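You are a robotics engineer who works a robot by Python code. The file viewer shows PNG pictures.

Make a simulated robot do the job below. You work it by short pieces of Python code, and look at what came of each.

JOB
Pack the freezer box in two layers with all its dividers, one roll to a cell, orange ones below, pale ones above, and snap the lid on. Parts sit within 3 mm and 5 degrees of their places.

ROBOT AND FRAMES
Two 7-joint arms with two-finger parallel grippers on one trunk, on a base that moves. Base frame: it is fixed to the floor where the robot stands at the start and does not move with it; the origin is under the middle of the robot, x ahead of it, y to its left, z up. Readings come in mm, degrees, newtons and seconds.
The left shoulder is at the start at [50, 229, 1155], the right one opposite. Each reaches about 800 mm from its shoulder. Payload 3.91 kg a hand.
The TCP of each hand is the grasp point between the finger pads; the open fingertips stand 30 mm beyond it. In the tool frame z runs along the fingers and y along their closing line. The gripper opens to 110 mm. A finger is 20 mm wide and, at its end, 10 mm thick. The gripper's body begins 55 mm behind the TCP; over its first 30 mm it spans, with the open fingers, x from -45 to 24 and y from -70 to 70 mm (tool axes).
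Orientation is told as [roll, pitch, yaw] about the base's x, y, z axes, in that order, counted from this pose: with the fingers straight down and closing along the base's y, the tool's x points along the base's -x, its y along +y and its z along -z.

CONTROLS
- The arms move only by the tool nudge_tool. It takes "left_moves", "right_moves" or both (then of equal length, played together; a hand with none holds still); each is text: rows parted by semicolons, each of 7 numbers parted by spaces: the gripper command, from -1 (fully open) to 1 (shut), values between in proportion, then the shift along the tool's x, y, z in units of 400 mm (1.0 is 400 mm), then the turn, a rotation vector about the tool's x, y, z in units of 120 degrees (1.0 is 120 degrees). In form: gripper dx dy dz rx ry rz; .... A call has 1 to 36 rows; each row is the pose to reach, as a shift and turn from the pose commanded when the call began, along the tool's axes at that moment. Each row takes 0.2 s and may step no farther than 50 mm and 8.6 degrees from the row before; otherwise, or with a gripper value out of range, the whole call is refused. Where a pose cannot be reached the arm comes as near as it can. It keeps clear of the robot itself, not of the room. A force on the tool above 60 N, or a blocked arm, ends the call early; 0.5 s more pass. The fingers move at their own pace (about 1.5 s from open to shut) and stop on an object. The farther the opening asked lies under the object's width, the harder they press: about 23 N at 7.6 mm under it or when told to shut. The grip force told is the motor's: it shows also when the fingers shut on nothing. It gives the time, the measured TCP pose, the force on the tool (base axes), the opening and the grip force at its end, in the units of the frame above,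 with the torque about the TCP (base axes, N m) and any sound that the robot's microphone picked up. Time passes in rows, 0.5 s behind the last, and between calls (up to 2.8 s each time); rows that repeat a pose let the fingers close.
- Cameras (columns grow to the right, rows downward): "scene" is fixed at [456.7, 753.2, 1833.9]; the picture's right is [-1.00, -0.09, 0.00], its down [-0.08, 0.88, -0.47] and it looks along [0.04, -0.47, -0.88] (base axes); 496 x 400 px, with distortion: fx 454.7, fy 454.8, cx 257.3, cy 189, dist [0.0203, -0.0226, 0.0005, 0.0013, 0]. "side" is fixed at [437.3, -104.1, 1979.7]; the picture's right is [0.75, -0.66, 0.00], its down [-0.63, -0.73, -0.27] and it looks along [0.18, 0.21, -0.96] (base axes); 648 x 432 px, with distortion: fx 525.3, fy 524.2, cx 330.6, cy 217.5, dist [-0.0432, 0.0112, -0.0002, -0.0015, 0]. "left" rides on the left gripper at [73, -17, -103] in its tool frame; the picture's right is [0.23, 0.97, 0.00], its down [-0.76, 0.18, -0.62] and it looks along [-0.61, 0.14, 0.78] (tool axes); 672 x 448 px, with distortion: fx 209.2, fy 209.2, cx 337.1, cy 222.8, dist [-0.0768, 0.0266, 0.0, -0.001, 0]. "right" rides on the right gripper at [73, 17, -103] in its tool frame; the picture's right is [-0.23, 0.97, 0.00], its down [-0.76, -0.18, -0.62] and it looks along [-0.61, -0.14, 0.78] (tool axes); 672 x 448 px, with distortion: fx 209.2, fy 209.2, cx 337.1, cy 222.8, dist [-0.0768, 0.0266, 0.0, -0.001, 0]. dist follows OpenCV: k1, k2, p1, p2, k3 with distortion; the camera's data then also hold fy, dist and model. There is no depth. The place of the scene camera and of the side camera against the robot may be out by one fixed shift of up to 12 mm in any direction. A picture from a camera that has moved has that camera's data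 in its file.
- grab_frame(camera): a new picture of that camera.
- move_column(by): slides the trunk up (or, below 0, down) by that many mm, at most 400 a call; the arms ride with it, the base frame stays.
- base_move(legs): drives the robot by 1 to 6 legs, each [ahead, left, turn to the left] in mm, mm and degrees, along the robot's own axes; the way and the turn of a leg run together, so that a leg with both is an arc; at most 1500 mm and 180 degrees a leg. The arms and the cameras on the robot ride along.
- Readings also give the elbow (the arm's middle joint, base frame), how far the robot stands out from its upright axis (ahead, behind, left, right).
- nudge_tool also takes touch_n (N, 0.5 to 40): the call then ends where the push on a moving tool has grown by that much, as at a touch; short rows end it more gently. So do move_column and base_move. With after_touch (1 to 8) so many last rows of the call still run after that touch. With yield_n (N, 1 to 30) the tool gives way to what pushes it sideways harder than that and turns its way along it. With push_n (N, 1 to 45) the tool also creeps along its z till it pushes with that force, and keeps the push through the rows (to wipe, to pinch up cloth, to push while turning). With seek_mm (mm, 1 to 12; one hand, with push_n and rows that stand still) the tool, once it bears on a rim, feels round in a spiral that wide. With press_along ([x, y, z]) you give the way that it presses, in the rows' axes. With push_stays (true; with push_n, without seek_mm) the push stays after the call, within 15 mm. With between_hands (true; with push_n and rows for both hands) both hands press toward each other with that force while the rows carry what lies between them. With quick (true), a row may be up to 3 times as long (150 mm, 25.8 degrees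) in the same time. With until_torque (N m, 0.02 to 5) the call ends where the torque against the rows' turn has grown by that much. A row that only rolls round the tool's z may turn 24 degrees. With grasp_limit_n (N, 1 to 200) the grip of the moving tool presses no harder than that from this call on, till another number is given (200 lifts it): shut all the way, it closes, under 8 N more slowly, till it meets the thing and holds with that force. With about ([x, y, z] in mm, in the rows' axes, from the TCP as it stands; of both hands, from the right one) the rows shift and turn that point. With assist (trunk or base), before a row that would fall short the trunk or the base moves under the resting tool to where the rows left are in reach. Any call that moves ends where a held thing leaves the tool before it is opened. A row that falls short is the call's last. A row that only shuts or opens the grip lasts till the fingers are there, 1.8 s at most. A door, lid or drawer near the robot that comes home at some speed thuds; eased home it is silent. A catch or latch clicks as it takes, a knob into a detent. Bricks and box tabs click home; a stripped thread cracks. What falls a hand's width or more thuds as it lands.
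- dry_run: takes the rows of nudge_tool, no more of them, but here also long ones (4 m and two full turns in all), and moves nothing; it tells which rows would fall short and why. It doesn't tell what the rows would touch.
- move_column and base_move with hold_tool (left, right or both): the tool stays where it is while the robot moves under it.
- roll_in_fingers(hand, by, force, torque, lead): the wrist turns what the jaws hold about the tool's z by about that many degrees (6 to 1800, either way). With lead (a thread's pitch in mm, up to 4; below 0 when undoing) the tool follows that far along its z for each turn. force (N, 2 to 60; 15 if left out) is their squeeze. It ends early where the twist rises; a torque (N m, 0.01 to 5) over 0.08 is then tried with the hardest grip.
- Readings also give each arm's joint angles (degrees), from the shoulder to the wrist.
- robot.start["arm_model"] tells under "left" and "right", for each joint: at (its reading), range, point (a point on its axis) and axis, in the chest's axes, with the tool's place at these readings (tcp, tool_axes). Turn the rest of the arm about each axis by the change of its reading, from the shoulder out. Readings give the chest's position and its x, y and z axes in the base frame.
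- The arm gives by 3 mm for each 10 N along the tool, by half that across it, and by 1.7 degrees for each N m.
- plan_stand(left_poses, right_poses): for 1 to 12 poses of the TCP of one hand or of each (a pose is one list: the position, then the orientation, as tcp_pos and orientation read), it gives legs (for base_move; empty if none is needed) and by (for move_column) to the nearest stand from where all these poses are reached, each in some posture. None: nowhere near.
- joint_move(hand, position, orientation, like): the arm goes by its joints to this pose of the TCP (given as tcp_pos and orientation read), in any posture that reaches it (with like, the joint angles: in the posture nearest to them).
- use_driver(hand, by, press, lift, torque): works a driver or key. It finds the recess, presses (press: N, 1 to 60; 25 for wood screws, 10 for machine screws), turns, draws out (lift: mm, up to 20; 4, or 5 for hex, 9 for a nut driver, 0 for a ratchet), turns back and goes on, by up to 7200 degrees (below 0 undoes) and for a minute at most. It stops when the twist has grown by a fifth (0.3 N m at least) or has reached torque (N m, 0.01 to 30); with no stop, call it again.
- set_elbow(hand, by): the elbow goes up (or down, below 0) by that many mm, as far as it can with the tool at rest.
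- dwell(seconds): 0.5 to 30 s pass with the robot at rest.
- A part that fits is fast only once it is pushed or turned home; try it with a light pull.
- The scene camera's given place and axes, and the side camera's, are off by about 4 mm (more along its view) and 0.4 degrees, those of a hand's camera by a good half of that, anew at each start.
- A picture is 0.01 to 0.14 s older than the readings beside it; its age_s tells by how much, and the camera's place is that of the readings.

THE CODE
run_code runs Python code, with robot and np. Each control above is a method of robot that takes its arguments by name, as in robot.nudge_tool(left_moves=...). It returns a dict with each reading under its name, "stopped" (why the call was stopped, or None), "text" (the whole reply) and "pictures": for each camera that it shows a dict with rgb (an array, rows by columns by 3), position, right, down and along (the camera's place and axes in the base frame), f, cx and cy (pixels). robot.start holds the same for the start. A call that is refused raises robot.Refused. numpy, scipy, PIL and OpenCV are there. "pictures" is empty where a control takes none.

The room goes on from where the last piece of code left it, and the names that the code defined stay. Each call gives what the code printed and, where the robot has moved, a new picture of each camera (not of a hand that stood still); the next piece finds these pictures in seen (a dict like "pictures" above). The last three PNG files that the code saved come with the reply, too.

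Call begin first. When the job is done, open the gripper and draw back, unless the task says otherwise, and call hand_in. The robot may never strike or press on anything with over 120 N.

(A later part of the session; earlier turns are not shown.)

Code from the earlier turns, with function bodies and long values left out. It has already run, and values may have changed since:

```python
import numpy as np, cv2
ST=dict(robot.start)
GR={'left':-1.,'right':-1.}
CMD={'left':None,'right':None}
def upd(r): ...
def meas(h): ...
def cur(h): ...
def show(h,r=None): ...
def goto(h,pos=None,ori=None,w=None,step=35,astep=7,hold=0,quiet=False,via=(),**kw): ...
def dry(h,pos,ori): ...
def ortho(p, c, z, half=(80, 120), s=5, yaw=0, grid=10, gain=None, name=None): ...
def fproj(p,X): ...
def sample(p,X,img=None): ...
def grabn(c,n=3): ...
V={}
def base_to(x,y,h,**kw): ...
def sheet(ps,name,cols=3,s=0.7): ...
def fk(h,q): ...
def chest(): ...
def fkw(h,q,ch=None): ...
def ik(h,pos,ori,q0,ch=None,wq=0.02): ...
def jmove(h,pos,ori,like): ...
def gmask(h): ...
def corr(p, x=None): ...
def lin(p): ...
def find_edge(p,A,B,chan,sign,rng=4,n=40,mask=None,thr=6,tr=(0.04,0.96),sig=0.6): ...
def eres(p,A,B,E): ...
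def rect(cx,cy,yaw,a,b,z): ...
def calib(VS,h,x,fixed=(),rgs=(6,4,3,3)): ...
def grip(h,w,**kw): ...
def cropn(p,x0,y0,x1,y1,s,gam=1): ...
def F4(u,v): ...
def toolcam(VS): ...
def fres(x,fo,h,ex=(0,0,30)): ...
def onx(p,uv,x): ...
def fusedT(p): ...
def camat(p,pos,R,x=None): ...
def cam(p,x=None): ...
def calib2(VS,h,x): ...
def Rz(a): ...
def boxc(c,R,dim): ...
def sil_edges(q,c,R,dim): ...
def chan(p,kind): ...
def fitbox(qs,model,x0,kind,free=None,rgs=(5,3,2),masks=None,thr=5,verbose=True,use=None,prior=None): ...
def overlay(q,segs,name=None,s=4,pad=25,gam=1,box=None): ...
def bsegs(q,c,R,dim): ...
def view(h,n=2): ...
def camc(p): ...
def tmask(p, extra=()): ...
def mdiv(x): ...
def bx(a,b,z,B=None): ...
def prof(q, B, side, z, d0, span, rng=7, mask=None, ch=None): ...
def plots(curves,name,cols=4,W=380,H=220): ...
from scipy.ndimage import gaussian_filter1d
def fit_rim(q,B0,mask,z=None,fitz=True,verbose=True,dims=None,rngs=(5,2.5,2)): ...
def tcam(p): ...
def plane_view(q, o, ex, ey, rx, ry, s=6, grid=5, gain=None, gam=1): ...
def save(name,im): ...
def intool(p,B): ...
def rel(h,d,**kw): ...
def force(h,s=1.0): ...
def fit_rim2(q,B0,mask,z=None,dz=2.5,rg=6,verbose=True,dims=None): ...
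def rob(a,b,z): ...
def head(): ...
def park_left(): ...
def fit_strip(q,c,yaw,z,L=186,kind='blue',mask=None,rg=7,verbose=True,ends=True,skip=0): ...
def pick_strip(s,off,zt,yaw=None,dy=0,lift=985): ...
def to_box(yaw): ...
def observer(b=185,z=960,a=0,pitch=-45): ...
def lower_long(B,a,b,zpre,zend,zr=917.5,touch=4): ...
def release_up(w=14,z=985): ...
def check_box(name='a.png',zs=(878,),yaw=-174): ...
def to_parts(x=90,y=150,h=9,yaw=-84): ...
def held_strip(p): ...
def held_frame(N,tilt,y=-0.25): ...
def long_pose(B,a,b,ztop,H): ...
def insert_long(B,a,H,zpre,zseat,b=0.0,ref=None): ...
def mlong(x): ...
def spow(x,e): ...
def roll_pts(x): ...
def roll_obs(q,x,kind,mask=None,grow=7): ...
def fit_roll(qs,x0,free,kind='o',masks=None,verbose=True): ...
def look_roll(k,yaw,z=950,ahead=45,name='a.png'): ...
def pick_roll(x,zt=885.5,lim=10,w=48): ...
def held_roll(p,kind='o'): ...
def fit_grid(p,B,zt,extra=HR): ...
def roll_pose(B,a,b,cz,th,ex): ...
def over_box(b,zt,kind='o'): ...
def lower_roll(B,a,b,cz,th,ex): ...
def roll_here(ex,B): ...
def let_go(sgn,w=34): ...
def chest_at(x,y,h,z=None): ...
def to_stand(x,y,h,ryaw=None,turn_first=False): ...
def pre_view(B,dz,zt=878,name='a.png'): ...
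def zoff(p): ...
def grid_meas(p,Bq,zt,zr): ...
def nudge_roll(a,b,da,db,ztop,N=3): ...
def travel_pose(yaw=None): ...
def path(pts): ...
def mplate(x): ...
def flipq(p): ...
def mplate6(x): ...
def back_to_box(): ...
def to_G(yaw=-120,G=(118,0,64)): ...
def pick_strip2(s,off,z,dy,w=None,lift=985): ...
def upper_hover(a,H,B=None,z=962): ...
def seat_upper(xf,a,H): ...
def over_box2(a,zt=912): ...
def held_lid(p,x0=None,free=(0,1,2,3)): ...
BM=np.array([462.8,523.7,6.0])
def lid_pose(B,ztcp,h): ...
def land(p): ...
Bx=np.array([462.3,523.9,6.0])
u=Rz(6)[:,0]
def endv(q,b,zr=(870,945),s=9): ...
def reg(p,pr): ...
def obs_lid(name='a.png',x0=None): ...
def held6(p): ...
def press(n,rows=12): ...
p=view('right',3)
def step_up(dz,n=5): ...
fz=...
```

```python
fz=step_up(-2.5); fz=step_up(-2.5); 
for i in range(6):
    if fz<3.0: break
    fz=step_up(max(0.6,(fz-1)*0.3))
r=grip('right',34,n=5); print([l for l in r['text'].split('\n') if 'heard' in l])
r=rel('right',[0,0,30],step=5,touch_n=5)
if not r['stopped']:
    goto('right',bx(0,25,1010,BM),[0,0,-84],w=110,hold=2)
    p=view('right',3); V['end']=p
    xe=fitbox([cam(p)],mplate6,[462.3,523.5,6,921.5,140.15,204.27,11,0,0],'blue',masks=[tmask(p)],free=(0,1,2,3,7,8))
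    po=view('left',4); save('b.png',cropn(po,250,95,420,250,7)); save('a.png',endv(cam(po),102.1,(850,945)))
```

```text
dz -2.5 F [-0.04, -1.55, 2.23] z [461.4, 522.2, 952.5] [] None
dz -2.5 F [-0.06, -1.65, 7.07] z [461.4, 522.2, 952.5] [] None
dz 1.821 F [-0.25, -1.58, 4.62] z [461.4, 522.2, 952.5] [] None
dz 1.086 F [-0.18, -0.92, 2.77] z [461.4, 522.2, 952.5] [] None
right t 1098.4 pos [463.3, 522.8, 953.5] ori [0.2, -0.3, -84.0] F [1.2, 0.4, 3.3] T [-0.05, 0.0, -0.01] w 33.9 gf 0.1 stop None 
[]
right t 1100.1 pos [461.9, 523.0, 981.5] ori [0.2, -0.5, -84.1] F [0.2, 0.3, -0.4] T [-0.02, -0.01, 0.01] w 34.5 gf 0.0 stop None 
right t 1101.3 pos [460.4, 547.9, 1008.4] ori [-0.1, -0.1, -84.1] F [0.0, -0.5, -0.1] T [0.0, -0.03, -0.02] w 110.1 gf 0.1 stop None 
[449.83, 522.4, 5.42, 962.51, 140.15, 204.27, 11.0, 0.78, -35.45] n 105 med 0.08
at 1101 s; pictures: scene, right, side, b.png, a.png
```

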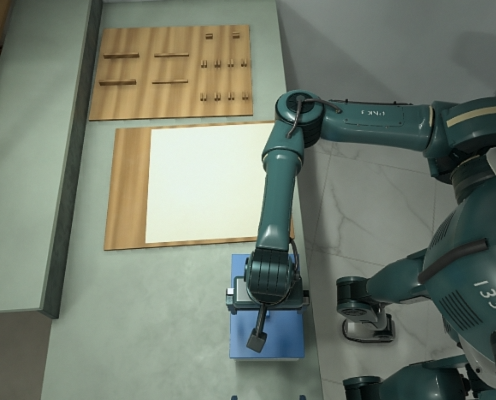

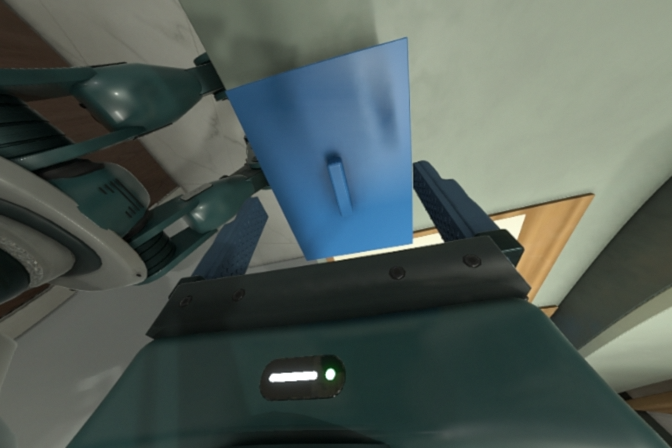

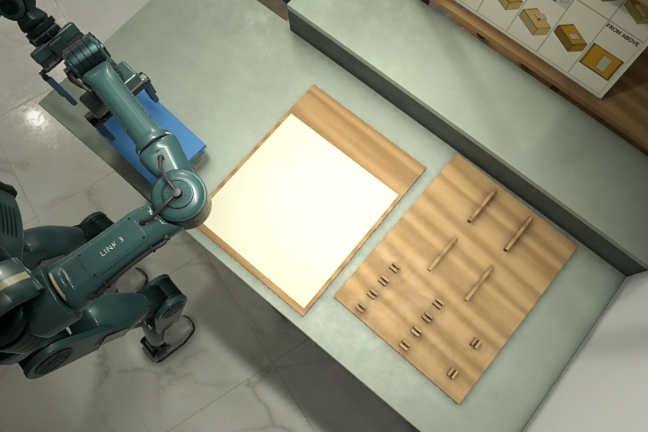

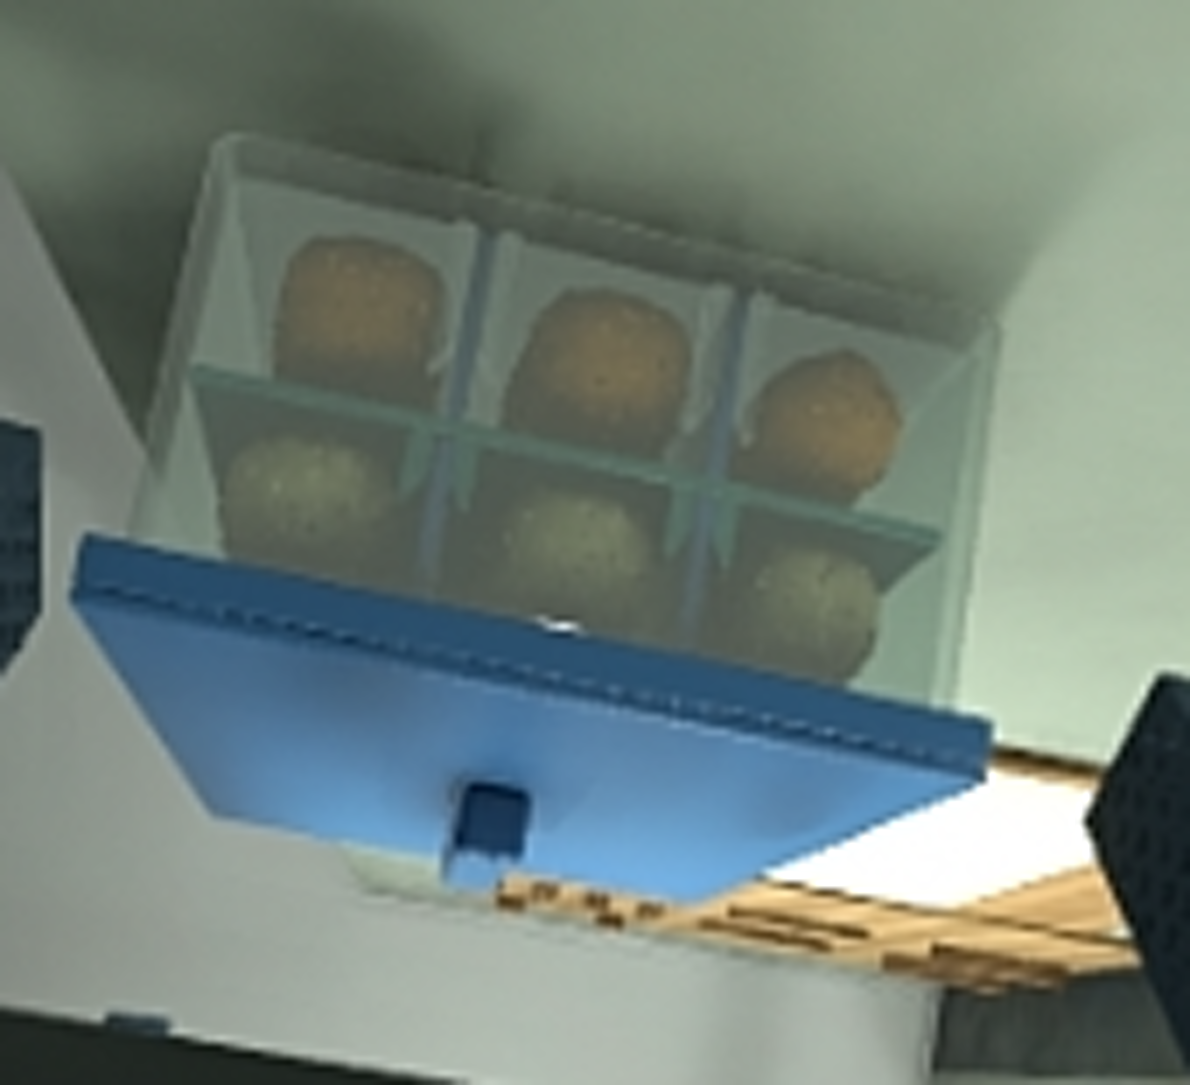

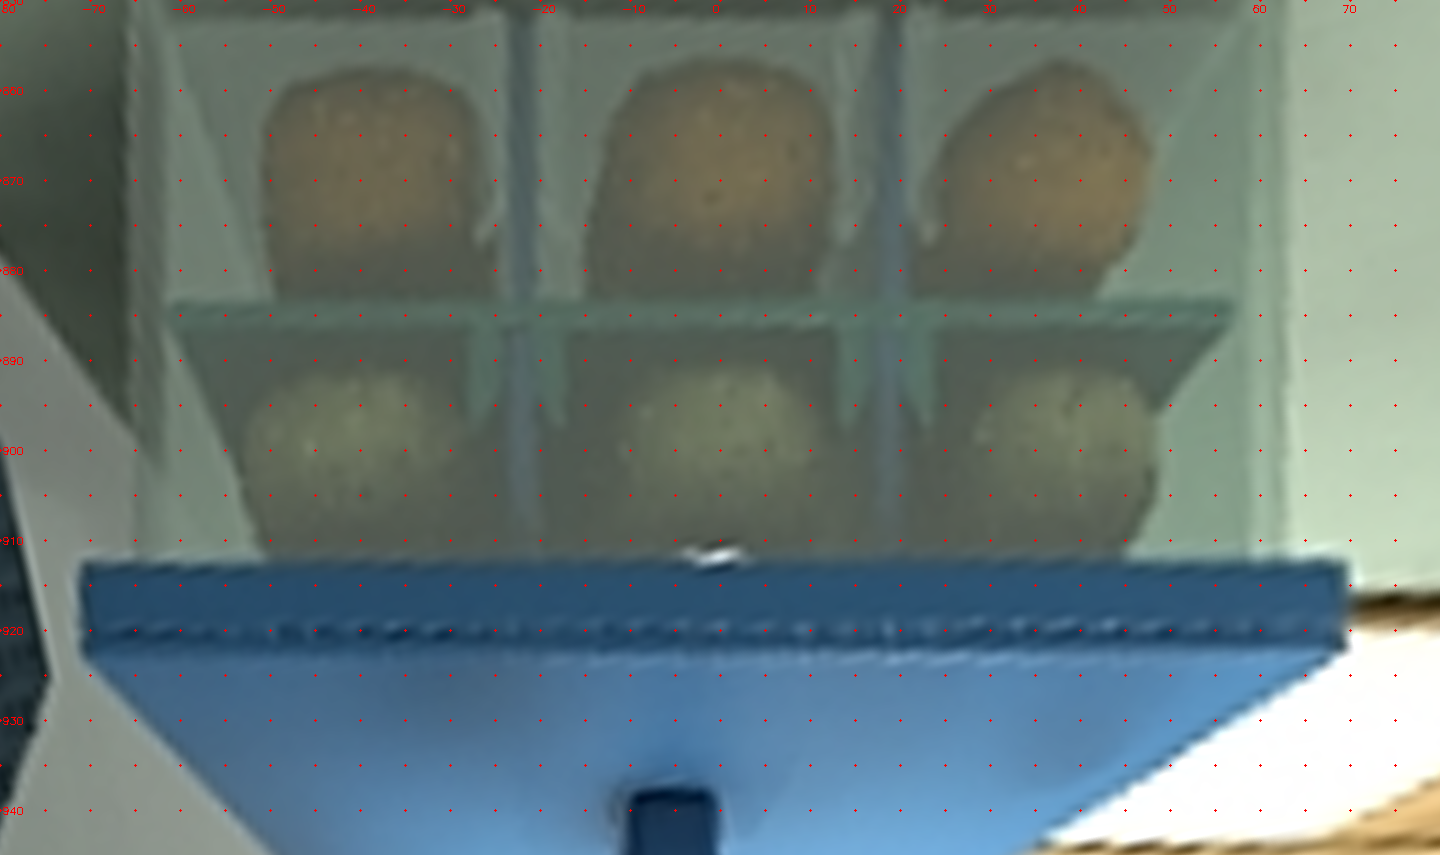

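```python
o_before=view('left',5)
goto('right',[462.3,522.6,966],[0,0,-84],w=40,via=[([462.3,522.6,1000],None)],hold=2,quiet=True)
r=goto('right',[462.3,522.6,946],step=2,touch_n=4)
r=press(25,rows=12); o_press=view('left',5)
r=goto('right',np.r_[meas('right')[0][:2],952],[0,0,-84],step=2,quiet=True) if False else None
fz=25
for i in range(10):
    if fz<1.5: break
    fz=step_up(3.0,n=3)
r=rel('right',[0,0,45],step=8); print([l for l in r['text'].split('\n') if 'heard' in l])
o_after=view('left',5)
def edge_h(po):
    q=dict(cam(o_before)); q['rgb']=po['rgb']; ch=chan(q,'blue'); out=[]
    for a0 in (-55,-25,25,55):
        zs=np.arange(905,918,0.05); X=np.stack([[bx(a,102.1,z,Bx) for z in zs] for a in np.linspace(a0-8,a0+8,17)])
        g=np.gradient(gaussian_filter1d(sample(q,X,ch).mean(0),8)); out.append(round(zs[np.argmax(g)],2))
    return out
for nme,po in (('pull',V['ol']),('before',o_before),('press',o_press),('after',o_after)): print(nme,edge_h(po))
save('a.png',np.vstack([cropn(po,255,160,400,215,8) for po in (o_before,o_press,o_after)]))
```

```text
right t 1104.5 pos [462.9, 522.6, 952.7] ori [0.0, -0.1, -84.1] F [0.0, -0.9, 0.4] T [-0.05, 0.0, -0.02] w 39.6 gf 0.1 stop stopped in row 9 (right hand): the force on the tool changed by as much as was asked; the commanded pose now lies on the row's line, as far along as the tool got 
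time: 1107.2
right_tcp_pos: [462.8, 522.6, 952.5]
right_orientation: [0.1, 0.2, -84.0]
right_force: [-1.9, -3.6, 25.0]
right_mean force: [-1.06, -3.22, 22.14]
right_wrist_torque: [-0.13, 0.16, 0.01]
right_width: 39.5
right_grip_force: 0.0
trunk travel left (down, up): [-397.0, 106.0]
robot x, y, heading: [48.9, 482.6, 5.9]
stands out: [482.0, 295.0, 571.0, 349.0]
dz 3.0 F [-1.19, -2.33, 18.78] z [462.9, 522.6, 952.5] [] None
dz 3.0 F [-0.57, -0.19, 13.75] z [462.9, 522.6, 952.6] [] None
dz 3.0 F [-0.37, -1.03, 6.27] z [462.9, 522.6, 952.6] [] None
dz 3.0 F [0.04, 0.05, 2.0] z [462.9, 522.6, 952.7] [] None
dz 3.0 F [0.1, -0.1, -0.23] z [461.4, 522.2, 955.2] [] None
right t 1112.5 pos [459.9, 522.9, 999.9] ori [-0.1, 0.2, -84.0] F [0.8, 0.1, -0.4] T [0.02, 0.02, 0.0] w 39.6 gf 0.0 stop None 
[]
pull [np.float64(912.65), np.float64(912.55), np.float64(912.35), np.float64(912.35)]
before [np.float64(912.7), np.float64(912.55), np.float64(912.35), np.float64(912.35)]
press [np.float64(912.0), np.float64(911.85), np.float64(911.45), np.float64(911.45)]
after [np.float64(912.6), np.float64(912.45), np.float64(912.2), np.float64(912.25)]
at 1113 s; pictures: scene, right, side, a.png
```

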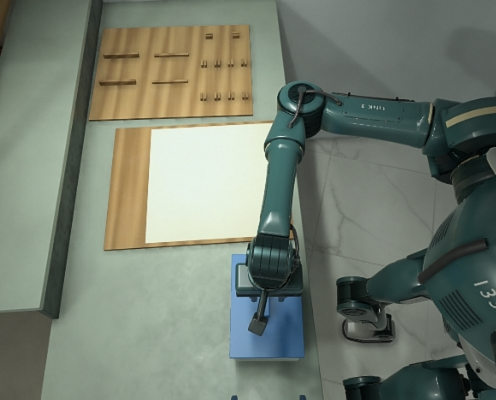

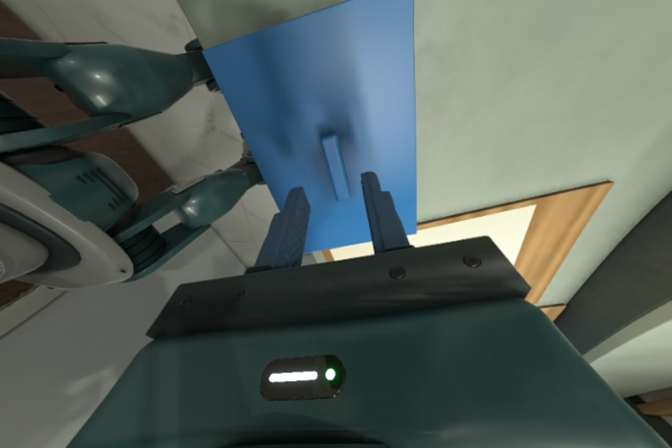

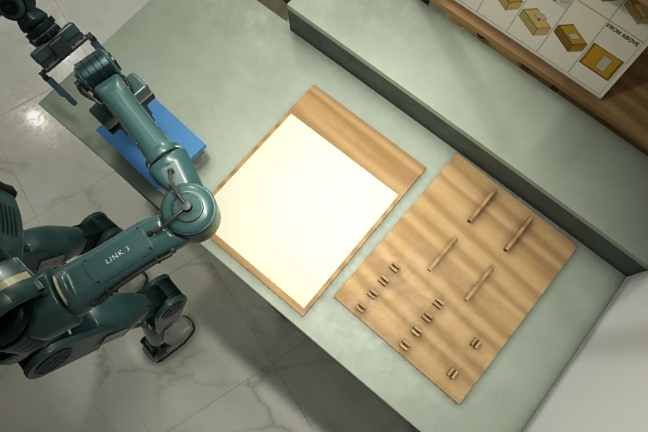

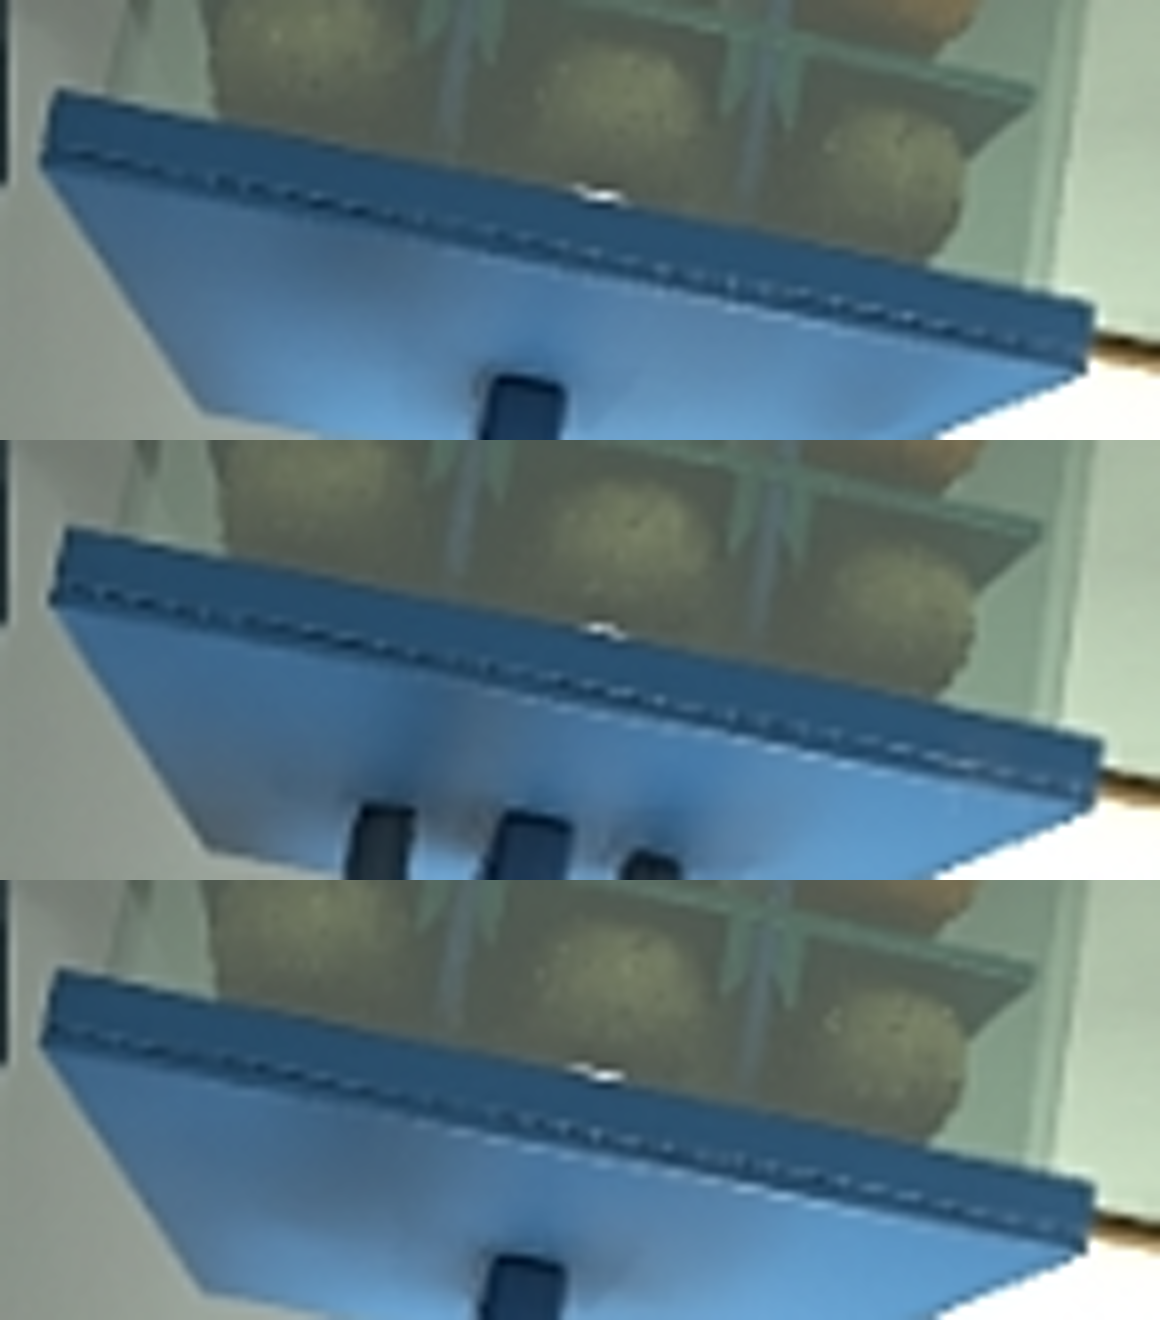

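```python
goto('right',bx(-50,-225,925,BM),[0,0,-174],w=14,via=[(bx(0,0,1020,BM),None),(bx(-50,-225,1020,BM),[0,0,-174])],hold=2,step=25)
p=view('right',5); V['rend']=p; q=cam(p)
xr=fitbox([q],mplate,[462.3,523.5,6,921.8,140.15,204.27,11],'blue',masks=[tmask(p)],free=(0,1,2,3))
save('a.png',plane_view(q,bx(0,-88,0,np.array([462.3,523.7,6.0])),u,np.array([0,0,1.]),(-80,80),(835,930),s=8,gain=(2,95)))
save('b.png',cropn(p,0,60,260,300,4))
```

```text
right t 1117.6 pos [435.2, 293.7, 926.6] ori [0.3, 0.2, -173.9] F [-0.3, -0.6, 0.2] T [0.0, 0.02, 0.04] w 13.7 gf 0.1 stop None 
[460.25, 525.66, 5.85, 919.47, 140.15, 204.27, 11.0] n 92 med 0.05
at 1118 s; pictures: scene, right, side, a.png, b.png
```

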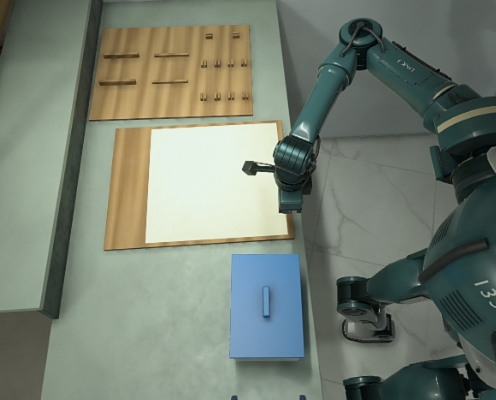

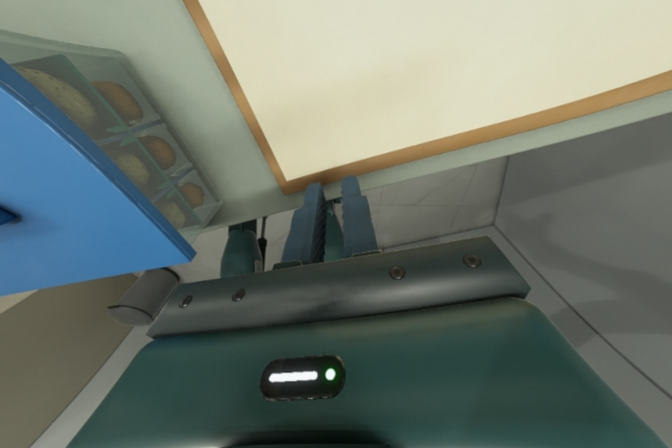

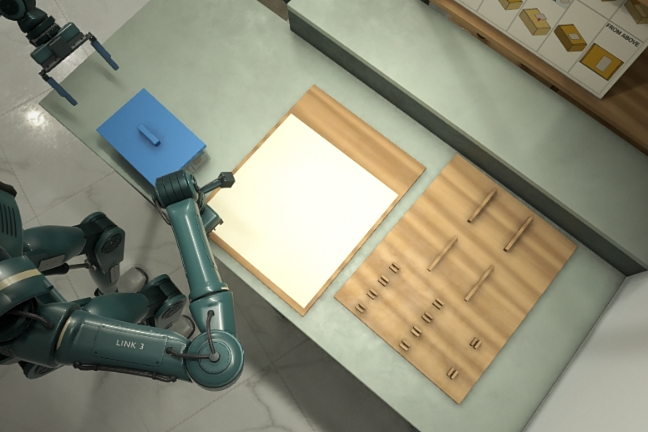

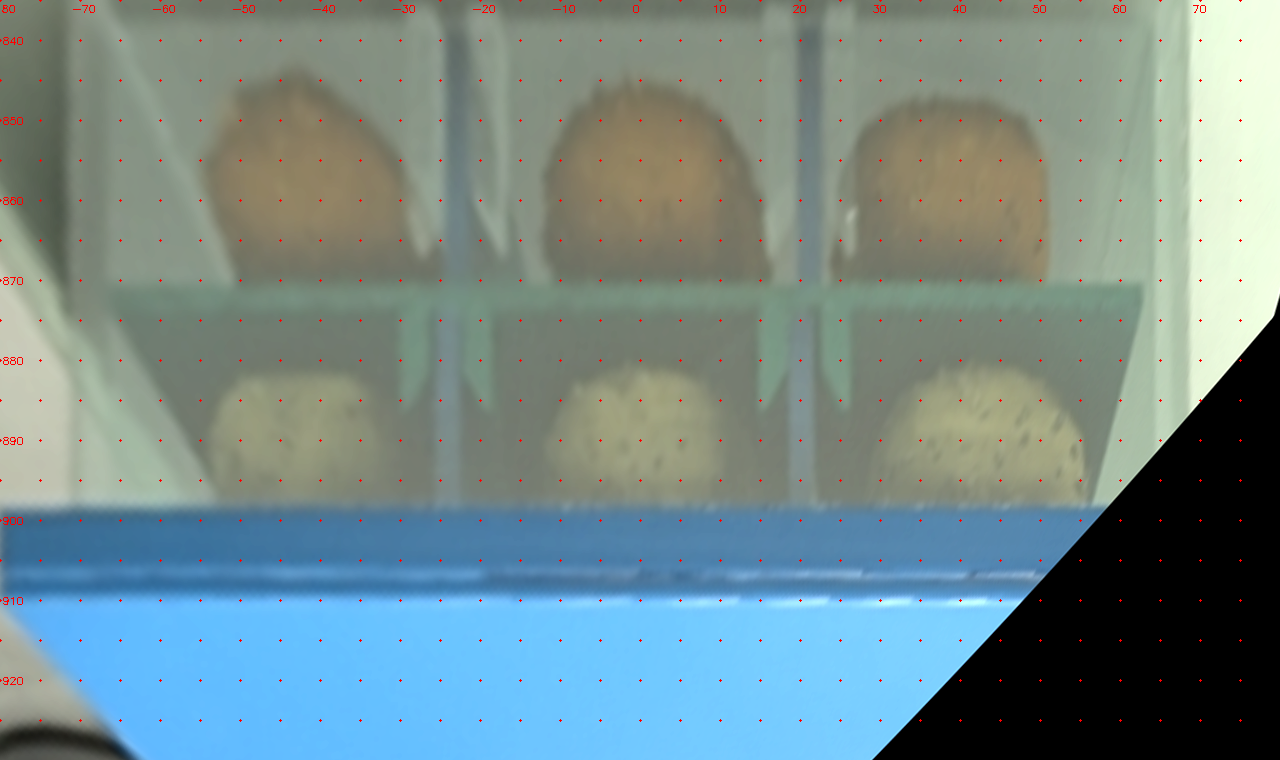

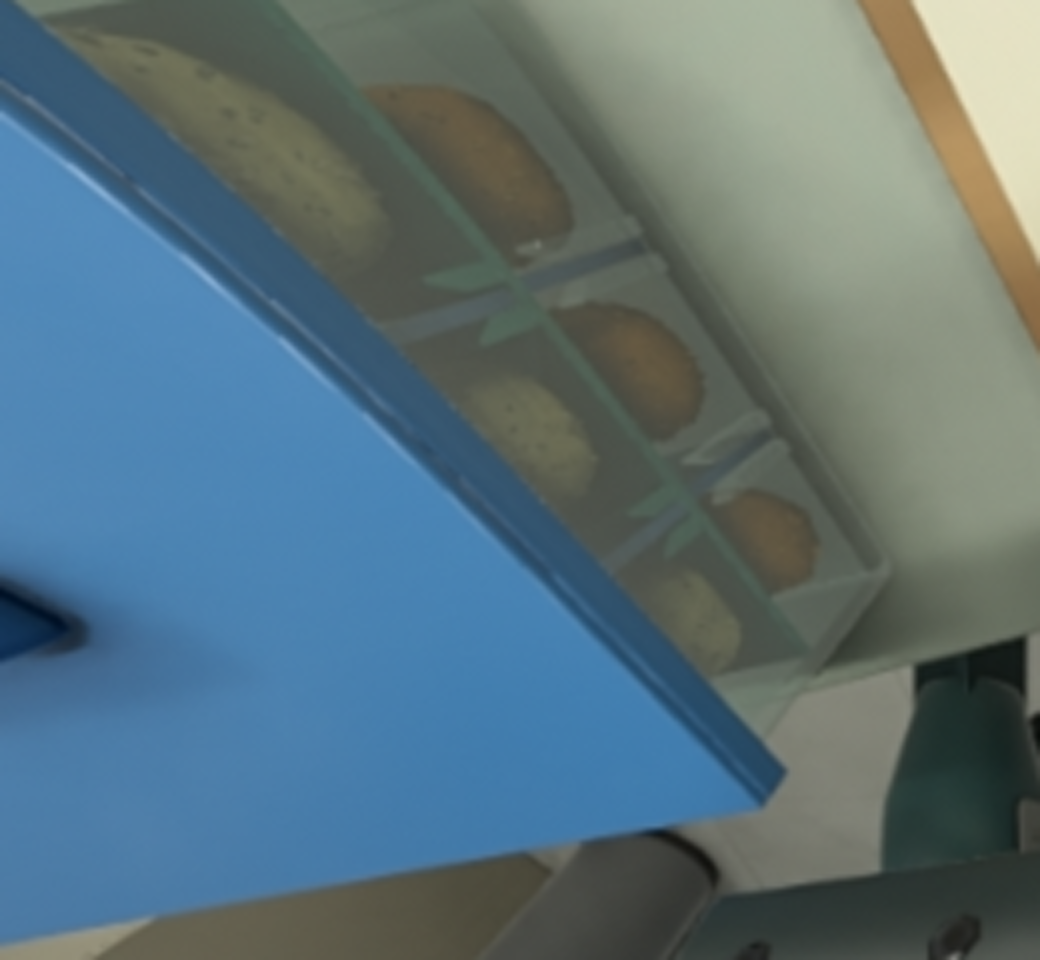

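```python
goto('right',np.r_[cur('right')[0][:2],1060],quiet=True)
goto('right',rob(340,-260,1100),[0,0,-110],w=110,hold=4)
park_left(); r=upd(robot.dwell(seconds=2)); show('left'); print([l for l in r['text'].split('\n') if 'heard' in l])
```

```text
right t 1122.4 pos [413.7, 260.6, 1100.1] ori [0.1, 0.1, -109.9] F [-0.3, 0.6, 0.3] T [0.02, 0.02, 0.01] w 110.0 gf 0.1 stop None 
left t 1128.0 pos [374.3, 849.9, 1099.2] ori [0.3, -0.2, -39.1] F [-0.6, -0.3, -0.7] T [-0.01, 0.02, 0.04] w 110.0 gf 0.0 stop None 
[]
at 1128 s; pictures: scene, right, left, side
```

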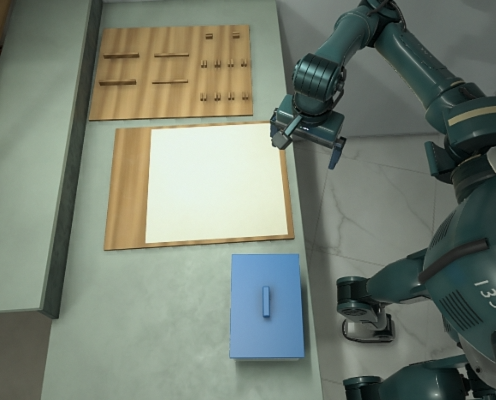

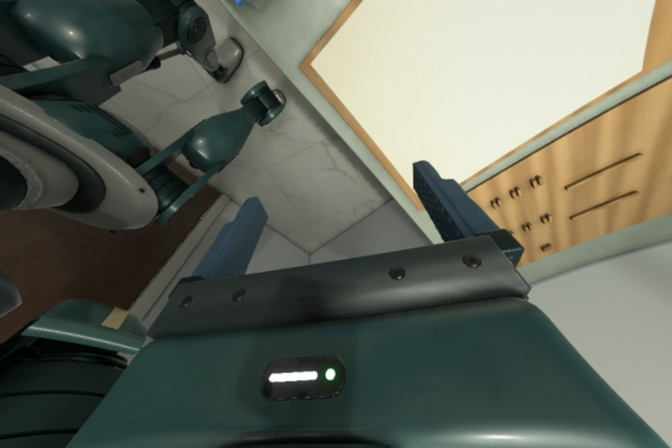

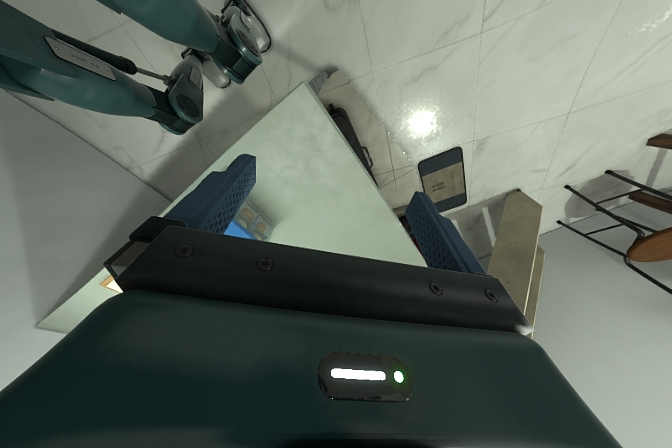

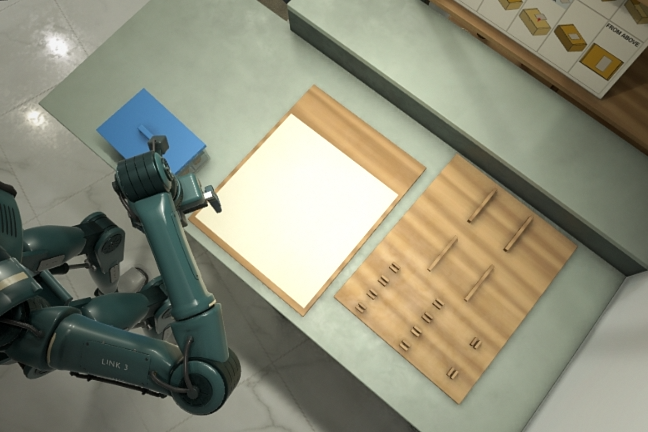

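Request:
hand_in()

```text
Handed in.
```

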